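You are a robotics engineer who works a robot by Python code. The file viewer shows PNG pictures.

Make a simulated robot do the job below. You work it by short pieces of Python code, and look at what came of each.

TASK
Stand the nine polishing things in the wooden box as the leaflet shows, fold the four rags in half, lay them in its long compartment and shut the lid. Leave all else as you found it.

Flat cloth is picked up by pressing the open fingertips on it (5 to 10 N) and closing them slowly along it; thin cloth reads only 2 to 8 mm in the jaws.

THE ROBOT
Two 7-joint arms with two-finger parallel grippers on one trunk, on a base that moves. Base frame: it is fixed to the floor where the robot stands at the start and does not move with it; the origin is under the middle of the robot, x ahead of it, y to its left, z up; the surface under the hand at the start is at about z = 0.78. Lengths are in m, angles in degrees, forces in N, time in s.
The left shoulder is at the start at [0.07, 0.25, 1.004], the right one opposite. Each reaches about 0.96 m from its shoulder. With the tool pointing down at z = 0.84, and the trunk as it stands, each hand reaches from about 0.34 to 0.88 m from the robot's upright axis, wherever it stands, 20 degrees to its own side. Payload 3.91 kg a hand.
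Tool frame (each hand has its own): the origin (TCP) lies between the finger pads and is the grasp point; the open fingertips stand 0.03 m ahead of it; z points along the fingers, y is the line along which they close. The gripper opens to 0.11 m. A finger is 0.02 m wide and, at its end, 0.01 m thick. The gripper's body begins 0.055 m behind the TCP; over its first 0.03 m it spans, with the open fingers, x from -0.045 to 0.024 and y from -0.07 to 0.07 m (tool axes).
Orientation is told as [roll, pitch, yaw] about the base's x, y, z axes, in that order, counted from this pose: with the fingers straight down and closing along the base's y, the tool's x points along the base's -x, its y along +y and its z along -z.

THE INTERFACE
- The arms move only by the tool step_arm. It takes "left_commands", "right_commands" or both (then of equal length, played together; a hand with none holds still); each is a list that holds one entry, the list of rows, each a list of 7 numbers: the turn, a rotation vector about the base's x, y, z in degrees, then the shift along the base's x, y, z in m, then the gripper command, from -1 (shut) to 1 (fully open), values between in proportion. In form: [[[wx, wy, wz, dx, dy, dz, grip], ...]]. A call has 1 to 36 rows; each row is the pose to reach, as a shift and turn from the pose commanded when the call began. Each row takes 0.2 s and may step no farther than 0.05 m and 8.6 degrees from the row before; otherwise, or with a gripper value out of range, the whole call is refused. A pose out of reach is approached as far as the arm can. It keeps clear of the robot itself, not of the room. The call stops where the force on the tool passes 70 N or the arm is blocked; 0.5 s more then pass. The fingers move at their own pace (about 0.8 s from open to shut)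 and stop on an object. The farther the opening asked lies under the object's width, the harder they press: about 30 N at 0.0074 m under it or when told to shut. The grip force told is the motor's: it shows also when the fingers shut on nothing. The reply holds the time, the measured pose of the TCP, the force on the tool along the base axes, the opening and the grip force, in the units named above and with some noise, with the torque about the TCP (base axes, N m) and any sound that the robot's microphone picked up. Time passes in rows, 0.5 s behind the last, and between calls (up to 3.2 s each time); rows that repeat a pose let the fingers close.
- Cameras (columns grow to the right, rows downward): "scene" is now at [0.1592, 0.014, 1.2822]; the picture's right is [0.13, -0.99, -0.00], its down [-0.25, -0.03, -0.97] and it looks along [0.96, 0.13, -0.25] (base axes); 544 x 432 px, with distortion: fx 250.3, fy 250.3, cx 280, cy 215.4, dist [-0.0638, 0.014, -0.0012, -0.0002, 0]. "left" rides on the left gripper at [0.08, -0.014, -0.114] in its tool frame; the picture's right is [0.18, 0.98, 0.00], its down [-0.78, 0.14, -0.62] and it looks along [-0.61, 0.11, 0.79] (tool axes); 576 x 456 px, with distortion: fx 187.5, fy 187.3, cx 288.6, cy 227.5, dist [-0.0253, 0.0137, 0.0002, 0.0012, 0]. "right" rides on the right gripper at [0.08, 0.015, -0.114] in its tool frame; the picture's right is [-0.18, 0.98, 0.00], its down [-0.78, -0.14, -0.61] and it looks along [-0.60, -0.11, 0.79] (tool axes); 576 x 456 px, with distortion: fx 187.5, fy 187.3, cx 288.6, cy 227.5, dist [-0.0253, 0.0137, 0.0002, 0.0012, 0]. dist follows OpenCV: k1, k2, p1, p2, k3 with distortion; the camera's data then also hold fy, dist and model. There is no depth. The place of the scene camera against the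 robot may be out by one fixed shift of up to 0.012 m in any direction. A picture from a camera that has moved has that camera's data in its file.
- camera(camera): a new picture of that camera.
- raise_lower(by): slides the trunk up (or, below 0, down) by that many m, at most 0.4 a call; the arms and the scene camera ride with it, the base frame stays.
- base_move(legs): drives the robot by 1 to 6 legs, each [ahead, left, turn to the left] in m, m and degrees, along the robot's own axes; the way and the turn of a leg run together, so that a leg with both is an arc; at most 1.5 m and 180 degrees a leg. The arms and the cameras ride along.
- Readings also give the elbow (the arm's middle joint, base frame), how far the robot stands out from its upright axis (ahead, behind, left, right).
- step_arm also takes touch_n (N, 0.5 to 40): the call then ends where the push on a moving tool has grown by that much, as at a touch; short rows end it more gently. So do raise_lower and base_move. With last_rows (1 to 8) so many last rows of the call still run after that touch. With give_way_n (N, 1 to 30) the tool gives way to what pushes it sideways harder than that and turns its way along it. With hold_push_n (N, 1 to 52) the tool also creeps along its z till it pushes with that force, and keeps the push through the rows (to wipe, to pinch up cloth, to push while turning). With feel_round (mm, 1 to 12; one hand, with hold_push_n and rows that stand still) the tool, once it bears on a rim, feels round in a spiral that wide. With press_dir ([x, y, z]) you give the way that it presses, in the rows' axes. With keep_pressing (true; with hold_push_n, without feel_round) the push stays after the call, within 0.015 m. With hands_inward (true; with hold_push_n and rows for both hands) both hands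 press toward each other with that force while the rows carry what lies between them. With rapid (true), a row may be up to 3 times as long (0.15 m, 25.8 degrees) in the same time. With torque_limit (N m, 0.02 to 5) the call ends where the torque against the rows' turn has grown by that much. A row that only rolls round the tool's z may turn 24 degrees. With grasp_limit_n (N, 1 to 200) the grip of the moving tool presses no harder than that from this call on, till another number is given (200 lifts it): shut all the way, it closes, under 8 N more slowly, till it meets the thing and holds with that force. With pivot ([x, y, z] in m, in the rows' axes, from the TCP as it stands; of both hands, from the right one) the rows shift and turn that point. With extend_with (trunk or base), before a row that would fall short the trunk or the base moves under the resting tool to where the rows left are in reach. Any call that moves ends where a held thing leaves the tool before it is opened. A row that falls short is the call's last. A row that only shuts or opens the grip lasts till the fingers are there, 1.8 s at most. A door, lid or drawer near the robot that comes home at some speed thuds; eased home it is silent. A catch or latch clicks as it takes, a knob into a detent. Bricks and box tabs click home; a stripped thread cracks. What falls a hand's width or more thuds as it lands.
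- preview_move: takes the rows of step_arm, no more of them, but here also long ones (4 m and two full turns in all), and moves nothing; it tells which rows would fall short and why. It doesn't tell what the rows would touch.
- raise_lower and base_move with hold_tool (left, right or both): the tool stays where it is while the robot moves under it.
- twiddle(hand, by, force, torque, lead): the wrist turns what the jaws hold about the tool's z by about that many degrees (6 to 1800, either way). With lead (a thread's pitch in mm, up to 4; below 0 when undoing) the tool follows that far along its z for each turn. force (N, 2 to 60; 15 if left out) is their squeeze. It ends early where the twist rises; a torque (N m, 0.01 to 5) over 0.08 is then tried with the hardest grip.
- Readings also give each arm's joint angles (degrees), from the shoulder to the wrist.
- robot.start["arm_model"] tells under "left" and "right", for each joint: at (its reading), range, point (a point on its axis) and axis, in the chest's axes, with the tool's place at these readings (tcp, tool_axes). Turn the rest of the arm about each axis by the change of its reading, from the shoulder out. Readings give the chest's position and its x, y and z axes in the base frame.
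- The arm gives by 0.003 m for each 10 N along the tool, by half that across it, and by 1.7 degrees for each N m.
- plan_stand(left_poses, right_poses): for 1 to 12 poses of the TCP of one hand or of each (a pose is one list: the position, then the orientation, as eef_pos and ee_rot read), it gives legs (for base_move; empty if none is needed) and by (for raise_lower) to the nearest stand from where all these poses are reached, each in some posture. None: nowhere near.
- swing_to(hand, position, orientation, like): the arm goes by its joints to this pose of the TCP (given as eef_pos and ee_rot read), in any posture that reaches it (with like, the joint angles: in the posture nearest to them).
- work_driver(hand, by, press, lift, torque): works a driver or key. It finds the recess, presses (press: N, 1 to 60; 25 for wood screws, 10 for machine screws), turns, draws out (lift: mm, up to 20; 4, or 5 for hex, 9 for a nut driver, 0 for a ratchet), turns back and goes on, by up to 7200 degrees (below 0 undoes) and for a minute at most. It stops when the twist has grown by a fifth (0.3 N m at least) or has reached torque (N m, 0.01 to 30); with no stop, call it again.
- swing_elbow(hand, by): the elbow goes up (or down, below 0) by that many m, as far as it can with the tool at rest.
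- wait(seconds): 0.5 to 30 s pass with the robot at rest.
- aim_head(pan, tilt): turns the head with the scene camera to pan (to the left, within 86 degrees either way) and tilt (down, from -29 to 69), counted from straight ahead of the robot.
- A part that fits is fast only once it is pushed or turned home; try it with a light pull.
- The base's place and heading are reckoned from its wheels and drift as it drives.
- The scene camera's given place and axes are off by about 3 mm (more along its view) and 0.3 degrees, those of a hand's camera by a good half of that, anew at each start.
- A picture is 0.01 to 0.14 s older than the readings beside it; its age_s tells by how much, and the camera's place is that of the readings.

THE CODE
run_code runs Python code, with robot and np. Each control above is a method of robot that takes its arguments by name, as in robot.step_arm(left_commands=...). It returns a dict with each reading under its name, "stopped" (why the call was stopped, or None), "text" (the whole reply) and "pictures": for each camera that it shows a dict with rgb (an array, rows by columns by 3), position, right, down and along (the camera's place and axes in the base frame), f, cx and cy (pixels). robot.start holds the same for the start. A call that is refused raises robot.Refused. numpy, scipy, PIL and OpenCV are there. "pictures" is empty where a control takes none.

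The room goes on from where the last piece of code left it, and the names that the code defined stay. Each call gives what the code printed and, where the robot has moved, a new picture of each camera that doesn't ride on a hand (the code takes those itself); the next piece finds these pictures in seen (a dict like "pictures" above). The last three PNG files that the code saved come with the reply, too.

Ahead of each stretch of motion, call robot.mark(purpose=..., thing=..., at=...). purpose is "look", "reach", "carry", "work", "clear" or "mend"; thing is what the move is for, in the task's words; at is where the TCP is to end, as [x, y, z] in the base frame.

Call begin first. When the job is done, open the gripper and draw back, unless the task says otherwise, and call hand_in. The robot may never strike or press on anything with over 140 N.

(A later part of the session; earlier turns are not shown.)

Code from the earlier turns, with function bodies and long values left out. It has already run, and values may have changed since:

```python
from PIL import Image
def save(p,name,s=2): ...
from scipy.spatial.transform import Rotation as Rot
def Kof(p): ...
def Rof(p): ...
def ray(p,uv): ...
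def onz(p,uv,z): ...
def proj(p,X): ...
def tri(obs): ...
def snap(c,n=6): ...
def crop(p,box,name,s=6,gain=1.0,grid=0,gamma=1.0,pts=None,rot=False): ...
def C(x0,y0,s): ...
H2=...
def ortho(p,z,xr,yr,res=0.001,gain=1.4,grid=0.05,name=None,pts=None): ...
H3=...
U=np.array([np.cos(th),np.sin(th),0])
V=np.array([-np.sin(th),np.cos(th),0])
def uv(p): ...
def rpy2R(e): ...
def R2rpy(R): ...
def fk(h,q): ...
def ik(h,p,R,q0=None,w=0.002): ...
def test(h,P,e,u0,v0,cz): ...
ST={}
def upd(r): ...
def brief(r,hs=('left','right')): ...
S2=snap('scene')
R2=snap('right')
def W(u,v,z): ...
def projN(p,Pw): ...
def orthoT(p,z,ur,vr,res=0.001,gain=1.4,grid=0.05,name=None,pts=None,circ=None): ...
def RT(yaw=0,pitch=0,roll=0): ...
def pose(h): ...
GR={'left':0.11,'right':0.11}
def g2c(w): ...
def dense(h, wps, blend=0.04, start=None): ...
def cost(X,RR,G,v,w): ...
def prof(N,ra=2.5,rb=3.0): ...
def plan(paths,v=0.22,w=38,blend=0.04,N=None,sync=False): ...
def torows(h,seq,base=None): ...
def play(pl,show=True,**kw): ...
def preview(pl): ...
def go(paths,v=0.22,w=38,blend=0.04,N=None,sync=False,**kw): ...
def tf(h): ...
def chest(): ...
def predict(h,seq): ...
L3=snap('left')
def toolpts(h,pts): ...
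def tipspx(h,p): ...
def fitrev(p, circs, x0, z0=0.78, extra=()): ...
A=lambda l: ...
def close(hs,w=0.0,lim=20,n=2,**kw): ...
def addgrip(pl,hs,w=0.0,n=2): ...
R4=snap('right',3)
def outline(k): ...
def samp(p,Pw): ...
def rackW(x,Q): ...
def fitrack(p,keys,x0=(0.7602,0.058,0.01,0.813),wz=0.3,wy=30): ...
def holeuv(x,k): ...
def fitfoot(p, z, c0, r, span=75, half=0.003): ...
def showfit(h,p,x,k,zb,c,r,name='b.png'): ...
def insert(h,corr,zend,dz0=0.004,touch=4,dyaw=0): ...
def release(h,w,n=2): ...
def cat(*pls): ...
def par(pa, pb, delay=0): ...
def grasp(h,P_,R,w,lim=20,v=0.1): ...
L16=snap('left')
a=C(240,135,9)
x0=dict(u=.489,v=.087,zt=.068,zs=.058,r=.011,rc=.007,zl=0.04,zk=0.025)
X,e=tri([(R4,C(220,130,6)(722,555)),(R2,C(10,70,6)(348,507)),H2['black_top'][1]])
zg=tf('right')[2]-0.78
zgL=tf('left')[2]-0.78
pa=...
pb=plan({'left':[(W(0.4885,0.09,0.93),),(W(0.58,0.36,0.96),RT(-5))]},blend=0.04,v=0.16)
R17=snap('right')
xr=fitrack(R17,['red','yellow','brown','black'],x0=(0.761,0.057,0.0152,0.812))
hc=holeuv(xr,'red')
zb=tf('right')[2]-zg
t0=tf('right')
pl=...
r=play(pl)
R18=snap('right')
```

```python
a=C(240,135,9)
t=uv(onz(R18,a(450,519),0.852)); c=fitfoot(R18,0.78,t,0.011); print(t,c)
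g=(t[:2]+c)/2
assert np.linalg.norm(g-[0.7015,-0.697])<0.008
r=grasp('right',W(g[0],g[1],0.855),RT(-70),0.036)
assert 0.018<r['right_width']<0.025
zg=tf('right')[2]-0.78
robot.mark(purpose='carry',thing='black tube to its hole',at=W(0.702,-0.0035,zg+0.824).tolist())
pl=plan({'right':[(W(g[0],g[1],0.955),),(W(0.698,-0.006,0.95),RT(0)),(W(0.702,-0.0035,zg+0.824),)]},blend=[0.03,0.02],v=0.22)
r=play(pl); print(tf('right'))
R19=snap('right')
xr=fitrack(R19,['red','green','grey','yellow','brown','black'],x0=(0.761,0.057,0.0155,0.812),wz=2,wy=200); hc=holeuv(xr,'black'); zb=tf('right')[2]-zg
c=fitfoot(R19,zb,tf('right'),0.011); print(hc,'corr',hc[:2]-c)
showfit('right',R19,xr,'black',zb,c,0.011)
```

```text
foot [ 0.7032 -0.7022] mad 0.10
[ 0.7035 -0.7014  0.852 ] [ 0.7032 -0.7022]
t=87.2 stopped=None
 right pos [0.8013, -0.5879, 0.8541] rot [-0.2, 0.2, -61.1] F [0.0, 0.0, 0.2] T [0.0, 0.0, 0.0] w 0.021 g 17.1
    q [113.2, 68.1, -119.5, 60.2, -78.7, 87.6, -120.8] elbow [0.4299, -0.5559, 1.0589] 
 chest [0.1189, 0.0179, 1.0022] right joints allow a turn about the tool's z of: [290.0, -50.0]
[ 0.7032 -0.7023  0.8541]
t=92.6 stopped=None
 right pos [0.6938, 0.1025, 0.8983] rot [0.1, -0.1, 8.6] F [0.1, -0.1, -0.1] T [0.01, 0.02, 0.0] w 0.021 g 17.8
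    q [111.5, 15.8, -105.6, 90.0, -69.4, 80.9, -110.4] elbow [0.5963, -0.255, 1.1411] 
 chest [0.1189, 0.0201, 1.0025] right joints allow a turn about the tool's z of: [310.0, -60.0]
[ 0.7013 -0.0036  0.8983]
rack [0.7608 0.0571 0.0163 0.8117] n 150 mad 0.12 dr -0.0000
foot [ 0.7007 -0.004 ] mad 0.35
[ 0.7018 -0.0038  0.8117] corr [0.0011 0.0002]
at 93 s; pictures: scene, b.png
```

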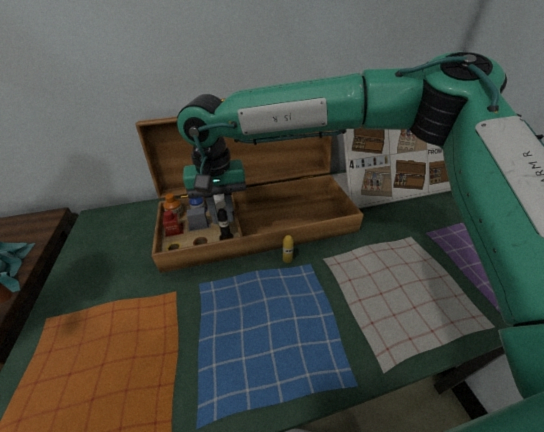

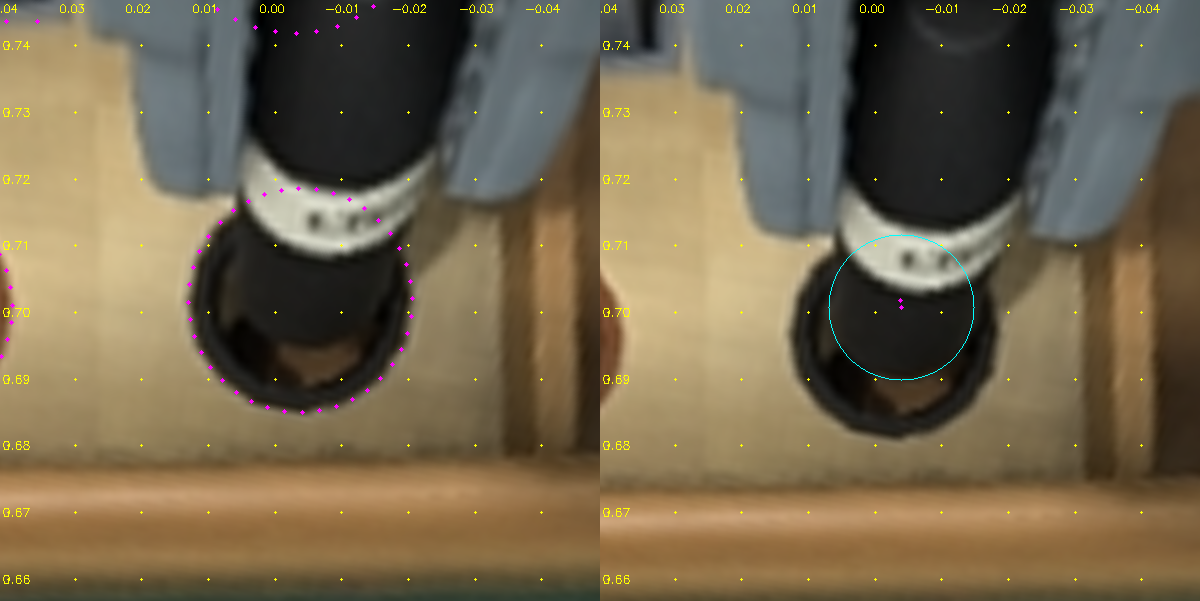

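```python
r=insert('right',(0.0008,0.0006),zg+0.7835)
assert tf('right')[2]-zg<0.790
robot.mark(purpose='clear',thing='black tube',at=W(0.702,-0.003,0.92).tolist())
release('right',0.029)
robot.mark(purpose='carry',thing='brown tube to its hole',at=W(0.7004,0.0577,zgL+0.824).tolist())
t0=tf('right')
pa=plan({'right':[(W(t0[0],t0[1],0.925),),(W(0.628,-0.133,0.935),RT(0),0.042),(W(0.626,-0.135,0.903),)]},blend=0.02,v=0.16)
pb=plan({'left':[(W(0.695,0.06,0.96),RT(0)),(W(0.7004,0.0577,zgL+0.824),)]},blend=0.02,v=0.17)
pl=par(pa,pb,1); preview(pl); print(min(np.linalg.norm(a_[0]-b_[0]) for a_,b_ in zip(pl['left'],pl['right'])))
r=play(pl); print(tf('left'),tf('right'))
R20=snap('right');L20=snap('left')
xr=fitrack(L20,['red','green','grey','yellow','brown','black'],x0=(0.7604,0.0586,0.016,0.814),wz=2,wy=200); hc=holeuv(xr,'brown'); zb=tf('left')[2]-zgL
c=fitfoot(L20,zb,tf('left'),0.011); print(hc,'corr',hc[:2]-c)
showfit('left',L20,xr,'brown',zb,c,0.011)
x=crop(R20,(240,135,340,235),'a.png',s=9,gain=1.6,grid=10)
```

```text
t=95.2 stopped=stopped in row 10 (right hand): the force on the tool changed by as much as was asked; the commanded pose now lies on the row's line, as far along as the tool got
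 right pos [0.6945, 0.1037, 0.8608] rot [0.1, -0.1, 8.6] F [0.2, 0.0, 0.5] T [0.01, -0.02, 0.01] w 0.0208 g 17.6
    q [109.2, 15.4, -107.8, 90.6, -71.4, 77.7, -109.8] elbow [0.6011, -0.2508, 1.1251] 
 chest [0.119, 0.0201, 1.0016] right joints allow a turn about the tool's z of: [300.0, -60.0] stopped in row 10 (right hand): the force on the tool changed by as much as was asked; the commanded pose now lies on the row's line, as far along as the tool got
[ 0.7022 -0.0025  0.8608]
15 rows: every row is in reach
0.20659928730942753
t=100.0 stopped=None
 right pos [0.6395, -0.0394, 0.9032] rot [0.3, 0.0, 8.6] F [0.2, -0.3, 0.2] T [0.03, 0.02, 0.0] w 0.0429 g 0.1
    q [116.6, 37.0, -107.6, 112.9, -71.0, 81.0, -109.0] elbow [0.5498, -0.3981, 1.1449]
 left pos [0.6833, 0.1635, 0.8985] rot [0.3, 0.1, 8.7] F [0.4, -0.2, -0.4] T [0.03, 0.06, 0.01] w 0.0208 g 17.7
    q [117.2, 21.6, -113.1, 94.9, 114.4, -76.8, 65.5] elbow [0.466, 0.4551, 1.1681] 
 chest [0.1197, 0.0186, 1.0021] left joints allow a turn about the tool's z of: [240.0, -130.0] right joints allow a turn about the tool's z of: [300.0, -60.0]
[0.7002 0.0583 0.8985] [ 0.6262 -0.1357  0.9032]
rack [0.7605 0.0587 0.0173 0.814 ] n 91 mad 0.13 dr -0.0000
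foot [0.6998 0.0588] mad 0.28
[0.7005 0.0576 0.814 ] corr [ 0.0007 -0.0011]
at 100 s; pictures: scene, b.png, a.png
```

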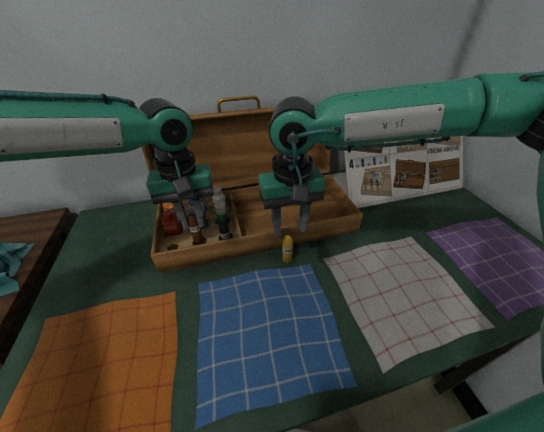

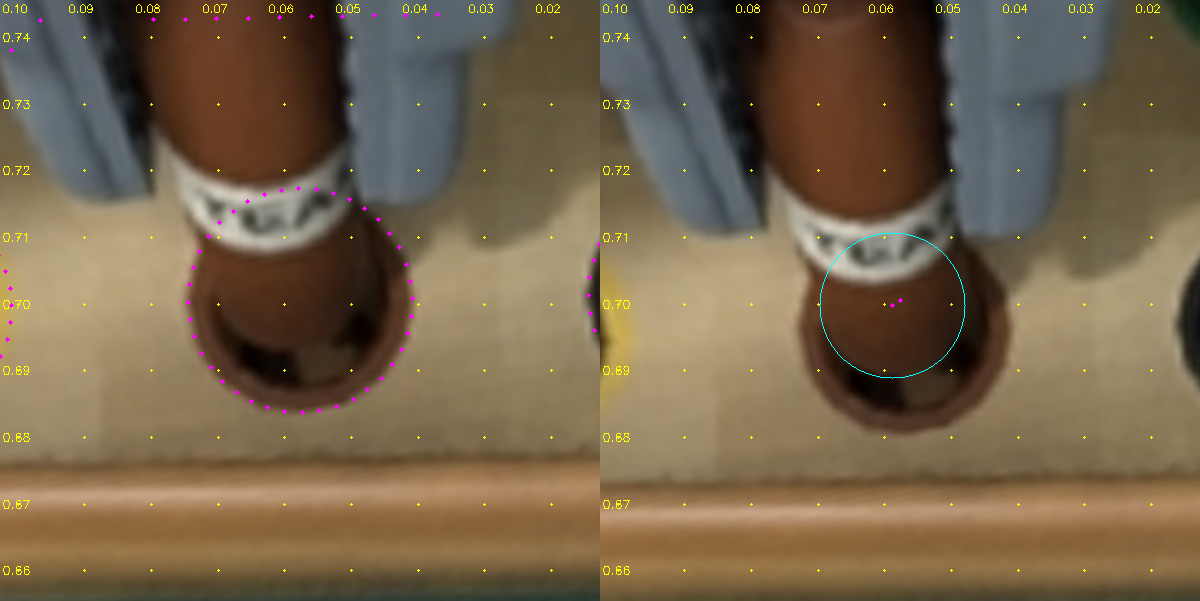

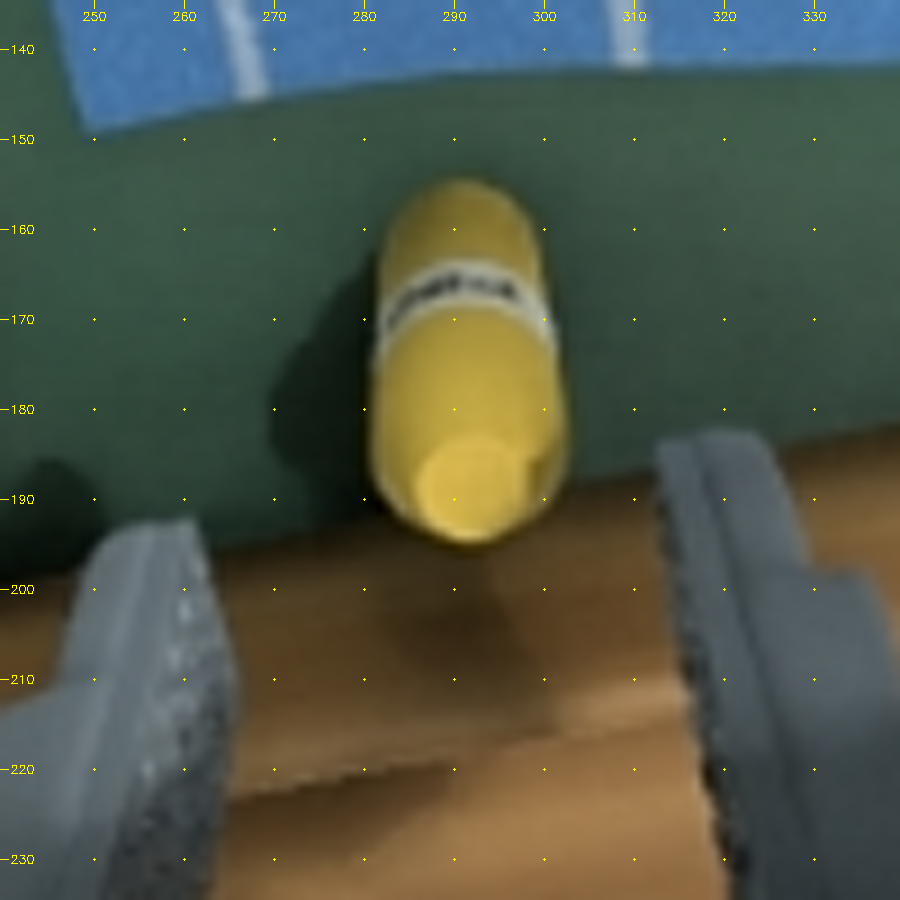

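```python
r=insert('left',(0.0006,-0.0012),zgL+0.7835)
assert tf('left')[2]-zgL<0.790
def RC(tilt=0,yaw=-90,lean=0):
    return Rot.from_rotvec(-V*tilt,degrees=True).as_matrix()@Rot.from_rotvec(U*lean,degrees=True).as_matrix()@RT(yaw)
print(uv(RC(30)[:,2]),uv(RC(0)[:,0]))
def chk(h,P_,R,q0=None):
    cp,cR=chest(); q,err,pts=ik(h,cR.T@(W(*P_)-cp),cR.T@R,ST[h+'_joint angles'] if q0 is None else q0)
    print(h,P_,'q',np.round(q),'err %.4f'%err,'elbow',np.round(uv(cR@pts[3]+cp),2)); return q
for vc in (0.24,-0.055,-0.34):
    for z in (0.81,0.98):
        chk('left',(0.485,vc+0.105,z),RC()); chk('right',(0.485,vc-0.105,z),RC())
for P_,t in (((0.83,0,0.95),20),((0.71,0,0.83),15)):
    chk('left',(P_[0],-0.08,P_[2]),RC(t)); chk('right',(P_[0],-0.29,P_[2]),RC(t))
x=orthoT(S2,0.782,(0.28,0.70),(-0.82,0.42),res=0.0008,grid=0.05,gain=1.7,name='a.png')
x=np.hstack([orthoT(p,0.782,(0.32,0.66),(0.05,0.42),res=0.0005,grid=0.02,gain=1.4) for p in (L16,L3)]);Image.fromarray(x).save('b.png')
```

```text
t=102.6 stopped=stopped in row 10 (left hand): the force on the tool changed by as much as was asked; the commanded pose now lies on the row's line, as far along as the tool got
 left pos [0.6847, 0.1622, 0.8613] rot [0.3, 0.1, 8.7] F [0.5, 0.1, 0.0] T [-0.02, 0.06, 0.01] w 0.0208 g 17.5
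    q [114.0, 21.3, -114.2, 95.6, 111.3, -74.2, 66.8] elbow [0.475, 0.4541, 1.1489] 
 chest [0.1198, 0.0185, 1.0021] left joints allow a turn about the tool's z of: [240.0, -120.0] stopped in row 10 (left hand): the force on the tool changed by as much as was asked; the commanded pose now lies on the row's line, as far along as the tool got
[0.7014 0.0568 0.8613]
[ 0.5    0.    -0.866] [-0.  1.  0.]
left (0.485, 0.345, 0.81) q [ 117.   81. -119.  138.   91.  -85.  -33.] err 0.0000 elbow [0.27 0.64 1.03]
right (0.485, 0.135, 0.81) q [ 132.  -14. -122.  108.  -50.   45.    2.] err 0.0000 elbow [ 0.48 -0.14  1.25]
left (0.485, 0.345, 0.98) q [ 128.   77.  -99.  132.  115. -105.  -33.] err 0.0000 elbow [0.28 0.63 1.07]
right (0.485, 0.135, 0.98) q [ 144.   -5. -112.  102.  -36.   64.   -8.] err 0.0000 elbow [ 0.43 -0.2   1.32]
left (0.485, 0.049999999999999996, 0.81) q [ 111.   24. -110.  131.   98.  -69.   12.] err 0.0000 elbow [0.54 0.39 1.13]
right (0.485, -0.16, 0.81) q [ 114.   43. -116.  138.  -85.   71.    0.] err 0.0000 elbow [ 0.47 -0.51  1.12]
left (0.485, 0.049999999999999996, 0.98) q [119.  28. -89. 124. 119. -87.   6.] err 0.0000 elbow [0.51 0.42 1.18]
right (0.485, -0.16, 0.98) q [ 146.   41. -120.  131.  -52.   75.  -16.] err 0.0000 elbow [ 0.37 -0.5   1.26]
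left (0.485, -0.23500000000000004, 0.81) q [ 106.  -17. -102.   91.  105.  -74.   14.] err 0.0000 elbow [0.55 0.12 1.1 ]
right (0.485, -0.445, 0.81) q [ 111.   94. -110.  131.  -91.   91.  -53.] err 0.0000 elbow [ 0.18 -0.65  0.99]
left (0.485, -0.23500000000000004, 0.98) q [117. -14. -88.  86. 117. -87.   9.] err 0.0000 elbow [0.53 0.13 1.18]
right (0.485, -0.445, 0.98) q [128.  88. -99. 125. -71. 113. -50.] err 0.0000 elbow [ 0.21 -0.65  1.02]
left (0.83, -0.08, 0.95) q [ 113.   -0. -109.   63.  101.  -75.  -28.] err 0.0000 elbow [0.56 0.23 1.15]
right (0.83, -0.29, 0.95) q [ 118.   42. -114.   85.  -82.   72.  -49.] err 0.0000 elbow [ 0.46 -0.5   1.14]
left (0.71, -0.08, 0.83) q [ 110.    4. -113.   89.   96.  -68.   -7.] err 0.0000 elbow [0.57 0.26 1.13]
right (0.71, -0.29, 0.83) q [ 110.   54. -114.  110.  -94.   70.  -35.] err 0.0000 elbow [ 0.42 -0.56  1.08]
at 103 s; pictures: scene, a.png, b.png
```

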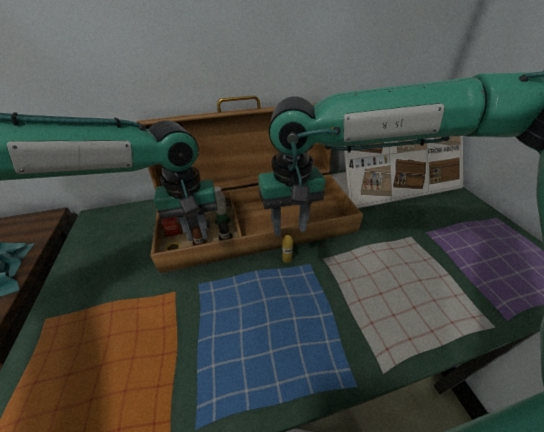

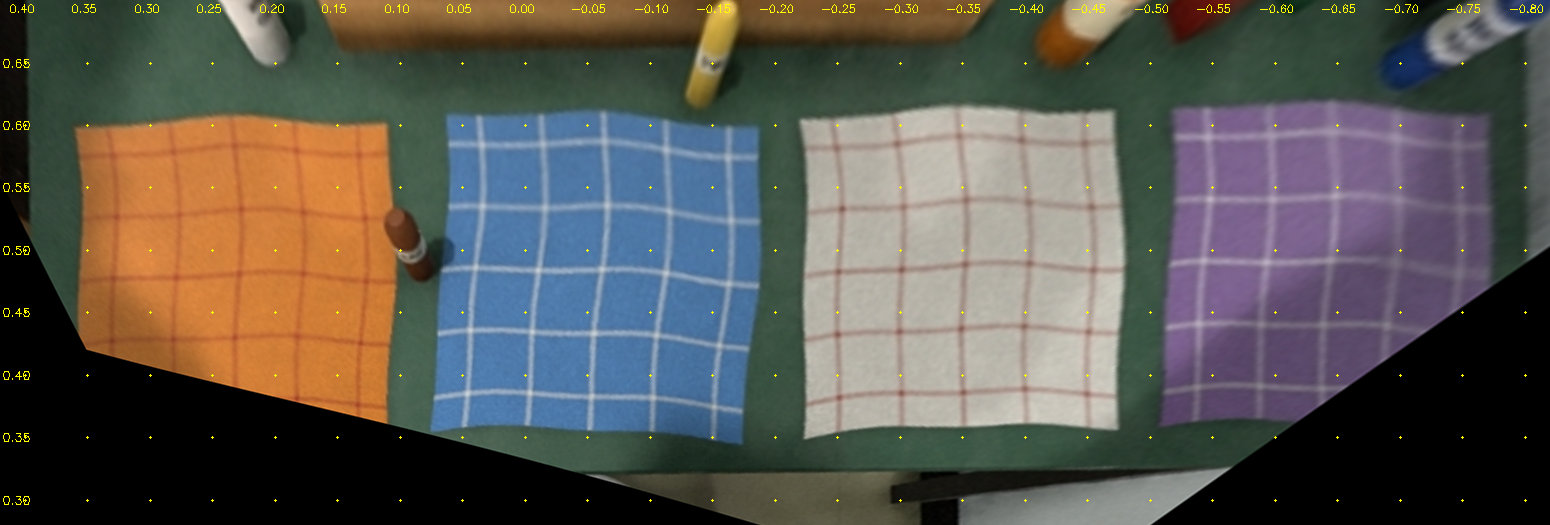

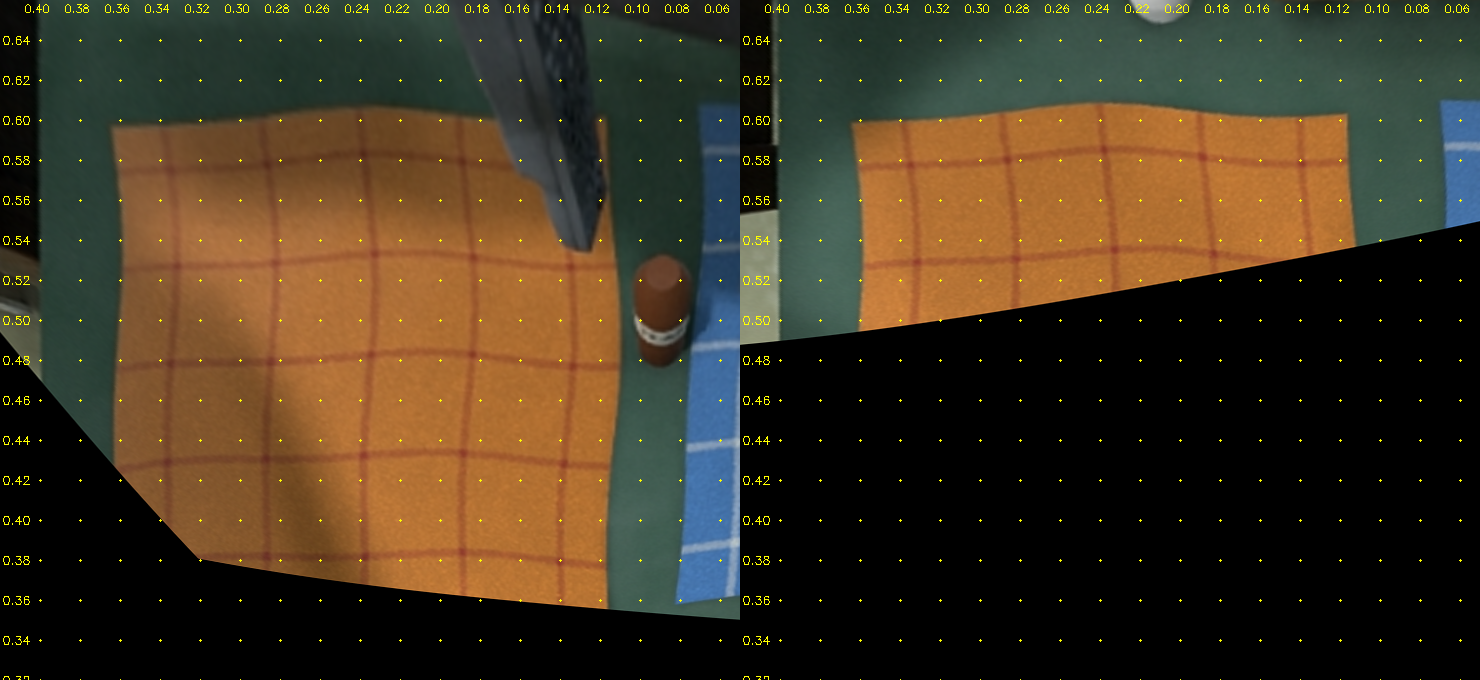

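```python
t=uv(onz(R20,C(240,135,9)(471,488),0.852)); c=fitfoot(R20,0.78,t,0.011); print(t,c)
g=(t[:2]+c)/2
assert np.linalg.norm(g-[0.626,-0.135])<0.008
robot.mark(purpose='clear',thing='brown tube',at=W(0.70,0.057,0.93).tolist())
release('left',0.029)
robot.mark(purpose='reach',thing='yellow tube and orange rag',at=W(g[0],g[1],0.855).tolist())
t0=tf('left')
pa=plan({'left':[(W(t0[0],t0[1],0.94),),(W(0.50,0.325,0.93),RC(0,-75),0.05),(W(0.478,0.334,0.88),RC())]},blend=0.03,v=0.2)
pb=addgrip(addgrip(plan({'right':[(W(g[0],g[1],0.855),RT(0),0.036)]},v=0.1),[],n=1),['right'],n=5)
pl=par(pa,pb,max(0,len(pa['left'])-len(pb['right']))); r=preview(pl)
assert 'every row' in r['text']
r=play(pl,grasp_limit_n=20); print(tf('left'),tf('right'))
assert 0.018<r['right_width']<0.025
zg=tf('right')[2]-0.78
robot.mark(purpose='carry',thing='yellow tube to its hole',at=W(0.70,0.1165,zg+0.824).tolist())
pl=plan({'right':[(W(g[0],g[1],0.962),),(W(0.692,0.1165,0.958),RT(0)),(W(0.700,0.1165,zg+0.824),)]},blend=[0.025,0.02],v=0.18)
r=preview(pl)
r=play(pl); print(tf('right'))
R21=snap('right')
xr=fitrack(R21,['red','grey','yellow','brown','black'],x0=(0.761,0.057,0.016,0.812),wz=2,wy=200); hc=holeuv(xr,'yellow'); zb=tf('right')[2]-zg
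c=fitfoot(R21,zb,tf('right'),0.011); print(hc,'corr',hc[:2]-c)
showfit('right',R21,xr,'yellow',zb,c,0.011)
```

```text
foot [ 0.6277 -0.1329] mad 0.17
[ 0.6271 -0.1327  0.852 ] [ 0.6277 -0.1329]
17 rows: every row is in reach
t=107.8 stopped=None
 left pos [0.4219, 0.4023, 0.8795] rot [-0.3, -0.2, -81.3] F [0.6, 0.0, -0.1] T [0.01, 0.09, 0.01] w 0.0488 g 0.0
    q [119.5, 79.9, -107.2, 139.2, 102.5, -93.9, -30.8] elbow [0.1698, 0.6739, 1.0409]
 right pos [0.6405, -0.0357, 0.8551] rot [-0.1, 0.1, 8.7] F [-0.4, 0.8, 2.1] T [0.11, 0.04, 0.01] w 0.0208 g 17.5
    q [112.1, 36.2, -109.8, 113.5, -76.0, 77.5, -107.6] elbow [0.5629, -0.392, 1.1219] 
 chest [0.1182, 0.0196, 1.0023] left joints allow a turn about the tool's z of: [140.0, -200.0] right joints allow a turn about the tool's z of: [290.0, -60.0]
[0.4779 0.3339 0.8795] [ 0.6277 -0.1322  0.8551]
14 rows: every row is in reach
t=111.6 stopped=None
 right pos [0.6742, 0.2203, 0.8987] rot [-0.1, -0.2, 8.6] F [0.0, -0.2, 0.2] T [0.02, -0.01, 0.0] w 0.0208 g 17.3
    q [110.6, -0.5, -104.8, 75.9, -66.5, 81.3, -108.3] elbow [0.59, -0.1411, 1.1382] 
 chest [0.1187, 0.0204, 1.002] right joints allow a turn about the tool's z of: [250.0, -60.0]
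[0.6998 0.1158 0.8987]
rack [0.7609 0.0568 0.0166 0.8122] n 90 mad 0.16 dr -0.0001
foot [0.6997 0.114 ] mad 0.37
[0.6999 0.1158 0.8122] corr [0.0002 0.0017]
at 112 s; pictures: scene, b.png
```

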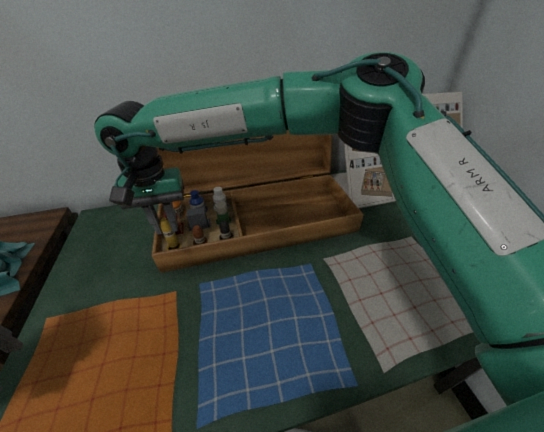

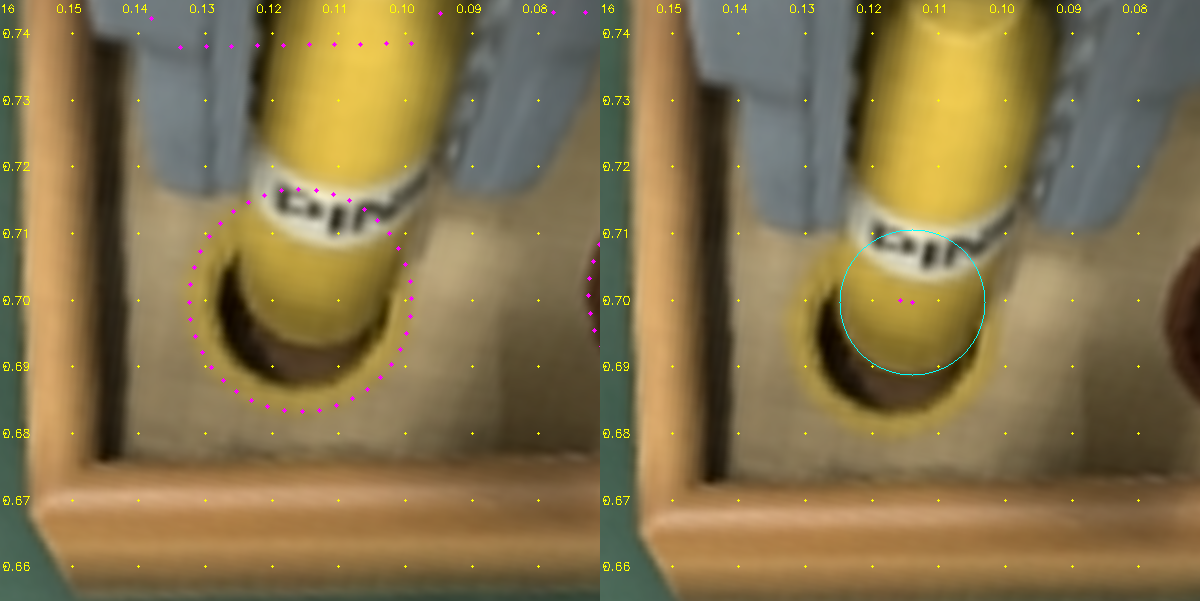

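```python
r=insert('right',(0.0002,0.002),zg+0.7835)
assert tf('right')[2]-zg<0.790
robot.mark(purpose='clear',thing='yellow tube',at=W(0.70,0.118,0.93).tolist())
release('right',0.029)
robot.mark(purpose='reach',thing='orange rag',at=W(0.477,0.134,0.86).tolist())
t0=tf('right')
pl=plan({'right':[(W(t0[0],t0[1],0.935),),(W(0.50,0.125,0.92),RC(0,-75),0.05),(W(0.477,0.134,0.86),RC())]},blend=0.025,v=0.2)
r=preview(pl)
assert 'every row' in r['text']
r=play(pl); print(tf('right'))
R22=snap('right');L22=snap('left')
x=np.hstack([orthoT(p,0.782,(0.32,0.66),(0.05,0.42),res=0.0005,grid=0.02,gain=1.4,pts=[tf('left'),tf('right')]) for p in (L22,R22)]);Image.fromarray(x).save('b.png')
x=np.hstack([L22['rgb'],R22['rgb']]); crop({'rgb':x},(0,0,1152,456),'a.png',s=1.3,gain=1.3);
```

```text
t=114.2 stopped=stopped in row 10 (right hand): the force on the tool changed by as much as was asked; the commanded pose now lies on the row's line, as far along as the tool got
 right pos [0.6739, 0.2227, 0.8628] rot [-0.1, -0.3, 8.7] F [0.1, 0.2, 0.9] T [0.03, 0.0, 0.0] w 0.0208 g 17.7
    q [107.8, -0.9, -106.3, 76.5, -68.8, 78.7, -107.4] elbow [0.596, -0.1372, 1.1189] 
 chest [0.1186, 0.0204, 1.0019] right joints allow a turn about the tool's z of: [260.0, -60.0] stopped in row 10 (right hand): the force on the tool changed by as much as was asked; the commanded pose now lies on the row's line, as far along as the tool got
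[0.6998 0.1182 0.8628]
17 rows: every row is in reach
t=118.7 stopped=None
 right pos [0.4516, 0.2038, 0.86] rot [0.1, -0.2, -81.1] F [-0.1, -0.3, 0.1] T [0.04, -0.01, 0.0] w 0.0498 g 0.1
    q [130.4, -7.6, -113.2, 109.0, -54.4, 55.5, 6.3] elbow [0.5129, -0.103, 1.2519] 
 chest [0.1179, 0.0208, 1.0024] right joints allow a turn about the tool's z of: [80.0, -190.0]
[0.4772 0.1331 0.86  ]
at 119 s; pictures: scene, b.png, a.png
```

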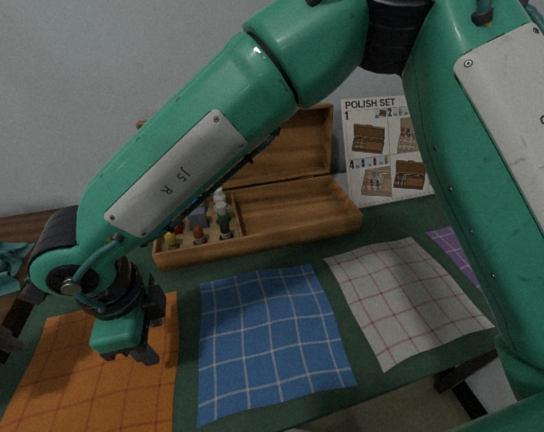

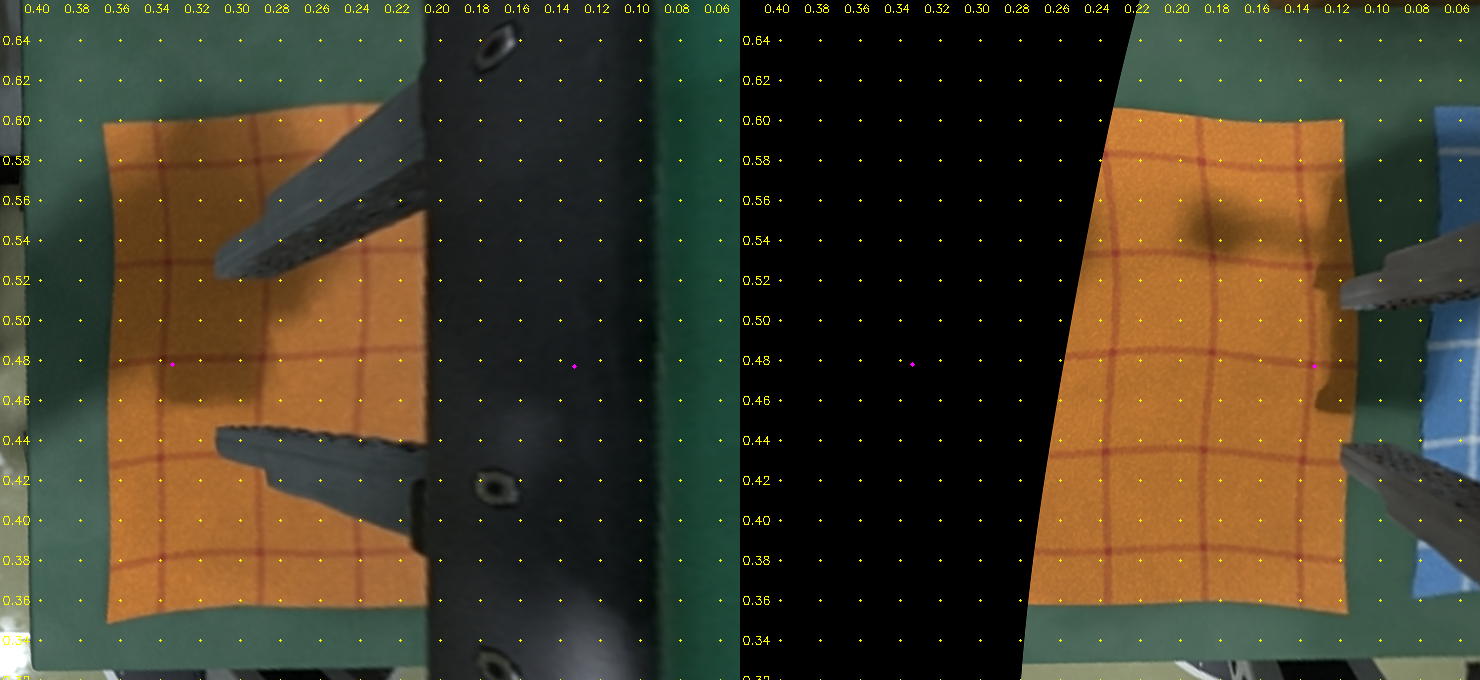

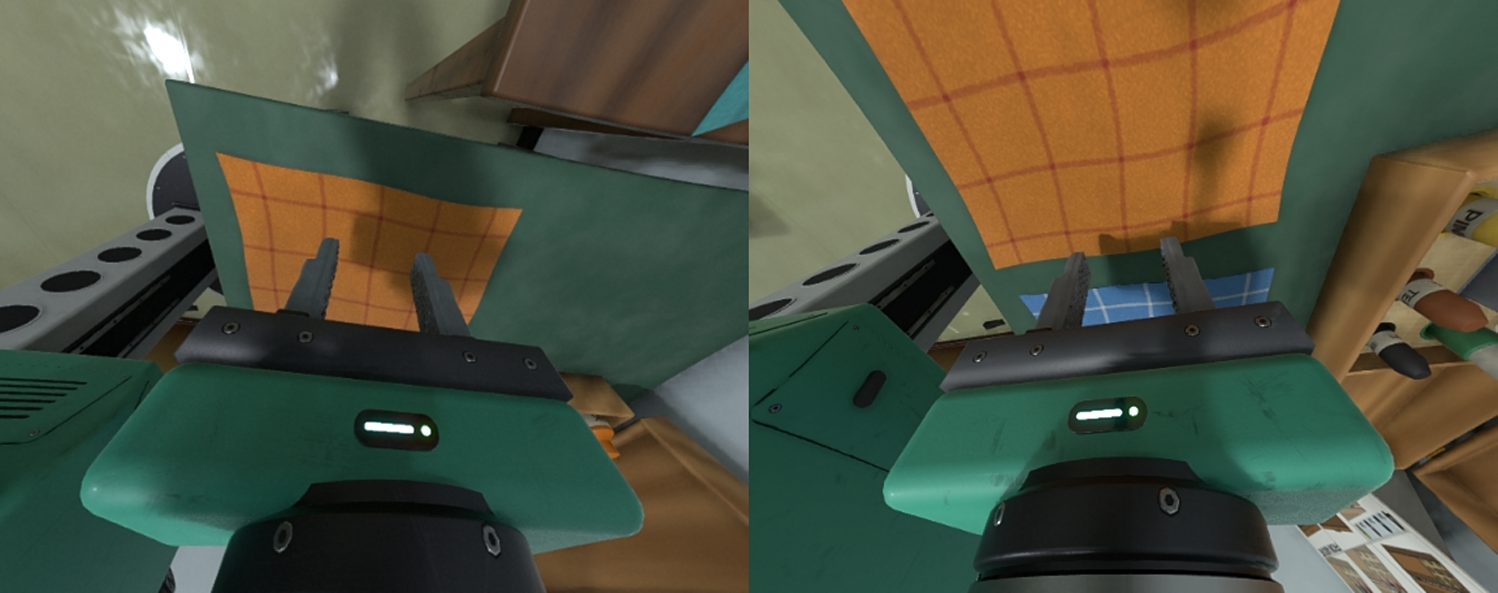

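```python
def pinch(pts,w0=0.05,push=7,z0=0.817,yaw=None,nclose=8,nwait=5,v=0.1):
    hs=list(pts)
    r=go({h:[(W(pts[h][0],pts[h][1],z0),RC(0,-90+(0 if yaw is None else yaw)),w0)] for h in hs},v=v,show=False)
    if r['stopped']: brief(r); return r
    rows=[[0,0,0,0,0,0,g2c(w0)]]*nwait+[[0,0,0,0,0,0,g2c(w)] for w in np.linspace(w0,0,nclose+1)[1:]]+[[0,0,0,0,0,0,-1]]
    r=upd(robot.step_arm(**{h+'_commands':[rows] for h in hs},hold_push_n=push,grasp_limit_n=200))
    for h in hs: GR[h]=0.0
    brief(r,hs); print([tf(h) for h in hs]); return r
def both(name='a.png',box=(150,60,430,300),s=2.7,gain=1.4):
    global LL,RR_
    LL=snap('left',3);RR_=snap('right',3)
    Image.fromarray(np.hstack([crop(p,box,'/tmp/t.png',s=s,gain=gain) for p in (LL,RR_)])).save(name)
robot.mark(purpose='work',thing='orange rag: pinch its middle line to fold it',at=W(0.478,0.1335,0.812).tolist())
r=pinch({'left':(0.4795,0.3385),'right':(0.478,0.134)})
both()
```

```text
t=123.4 stopped=None
 left pos [0.4236, 0.4067, 0.8104] rot [0.4, 0.0, -81.3] F [3.4, -0.3, 6.0] T [-0.07, -0.01, 0.02] w 0.0026 g 30.0
    q [110.0, 81.0, -111.4, 140.2, 90.2, -86.4, -31.1] elbow [0.168, 0.6751, 1.024]
 right pos [0.452, 0.2053, 0.8106] rot [0.0, 0.4, -81.6] F [-1.2, -0.5, 7.7] T [-0.04, 0.07, 0.0] w 0.0024 g 30.1
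    q [126.9, -10.7, -117.5, 109.3, -58.8, 50.0, 9.4] elbow [0.5218, -0.0821, 1.23] 
 chest [0.1176, 0.0199, 1.0023] left joints allow a turn about the tool's z of: [140.0, -200.0] right joints allow a turn about the tool's z of: [50.0, -190.0]
[array([0.4802, 0.3379, 0.8104]), array([0.4779, 0.1346, 0.8106])]
at 123 s; pictures: scene, t.png, a.png
```

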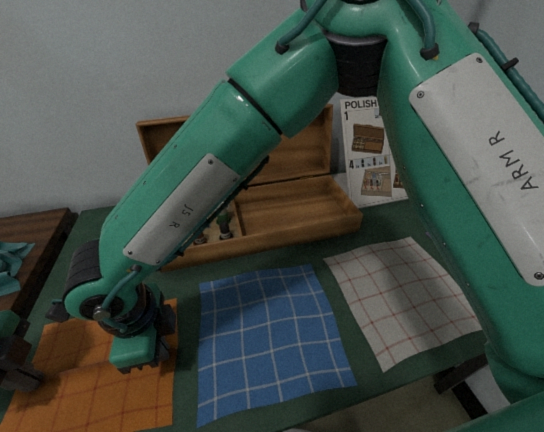

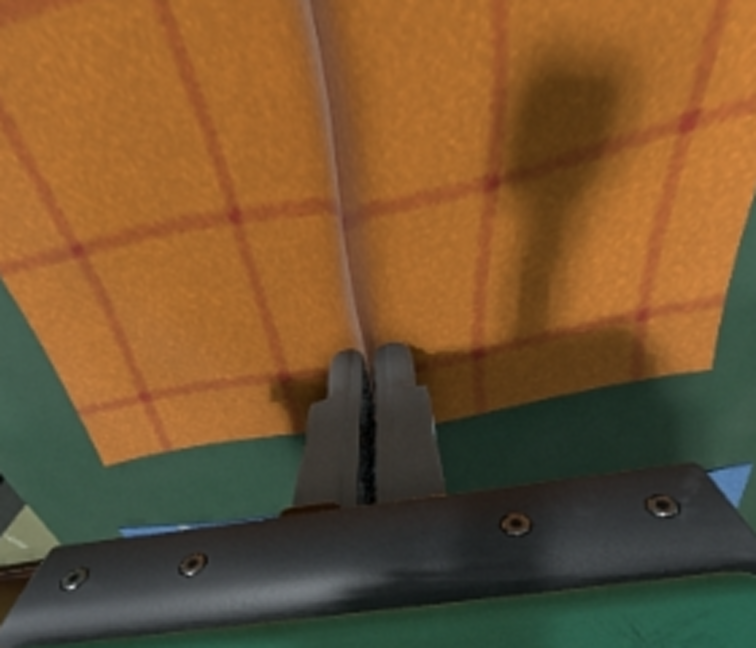

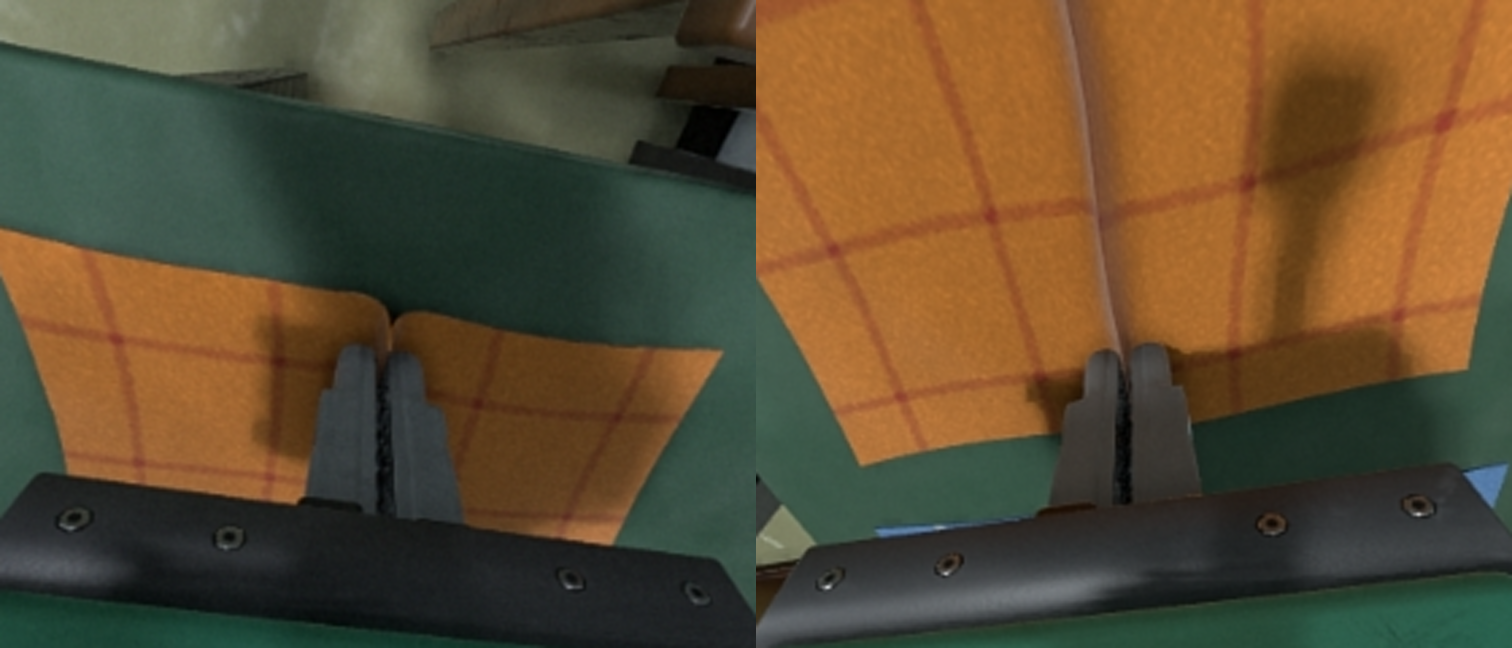

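```python
VC=-0.186; BY=0.9
def pair(u,v,z,half,tilt=0,yaw=BY,w=None):
    d=np.array([-np.sin(np.radians(yaw)),np.cos(np.radians(yaw))])*half
    Rz=Rot.from_euler('z',yaw,degrees=True).as_matrix(); R=Rz@RC(tilt)
    tip=lambda s:W(u+s*d[0],v+s*d[1],z)-0.03*R[:,2]
    return {'left':(tip(1),R,w),'right':(tip(-1),R,w)}
def pairs(*ps): return {h:[p[h] for p in ps] for h in ('left','right')}
def tips():
    o={}
    for h in('left','right'):
        p,R=pose(h); o[h]=uv(p+0.03*R[:,2])
    c=(o['left']+o['right'])/2; d=o['left']-o['right']
    return c,np.linalg.norm(d[:2])/2,np.degrees(np.arctan2(-d[0],d[1]))
c0,half,y0=tips(); print(c0,half,y0)
robot.mark(purpose='work',thing='orange rag: lift it by the middle so it folds in half',at=W(0.58,VC-half,0.99).tolist())
pl=plan(pairs(pair(c0[0],c0[1],0.94,half,yaw=0),pair(0.52,0.0,0.96,half,yaw=0),pair(0.58,VC,0.965,half,5)),v=0.15,blend=0.04,sync=True)
r=preview(pl)
assert 'every row' in r['text']
r=play(pl); print(tips())
S3=snap('scene'); crop(S3,(150,120,450,380),'b.png',s=4,gain=1.7)
both(box=(100,30,480,300),s=2)
```

```text
[0.4792 0.2364 0.7805] 0.10159283232069556 -0.7329174240070366
22 rows: every row is in reach
t=129.0 stopped=None
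 left pos [0.5807, 0.0033, 0.9924] rot [4.5, 0.0, -80.5] F [0.6, -0.3, -0.1] T [-0.03, 0.09, 0.0] w 0.0026 g 29.8
    q [122.0, 8.1, -96.2, 99.5, 116.5, -83.9, -0.5] elbow [0.478, 0.362, 1.2119]
 right pos [0.6166, -0.1971, 0.9921] rot [4.9, -0.2, -80.2] F [0.0, 0.4, 0.2] T [0.02, 0.03, 0.0] w 0.0024 g 29.8
    q [141.5, 57.9, -121.0, 120.6, -65.3, 87.2, -35.8] elbow [0.4181, -0.523, 1.1739] 
 chest [0.1191, 0.0173, 1.0018] left joints allow a turn about the tool's z of: [170.0, -200.0] right joints allow a turn about the tool's z of: [210.0, -140.0]
(array([ 0.5796, -0.1863,  0.9624]), np.float64(0.1018418083343109), np.float64(1.5148975390930517))
at 130 s; pictures: scene, b.png, t.png, a.png
```

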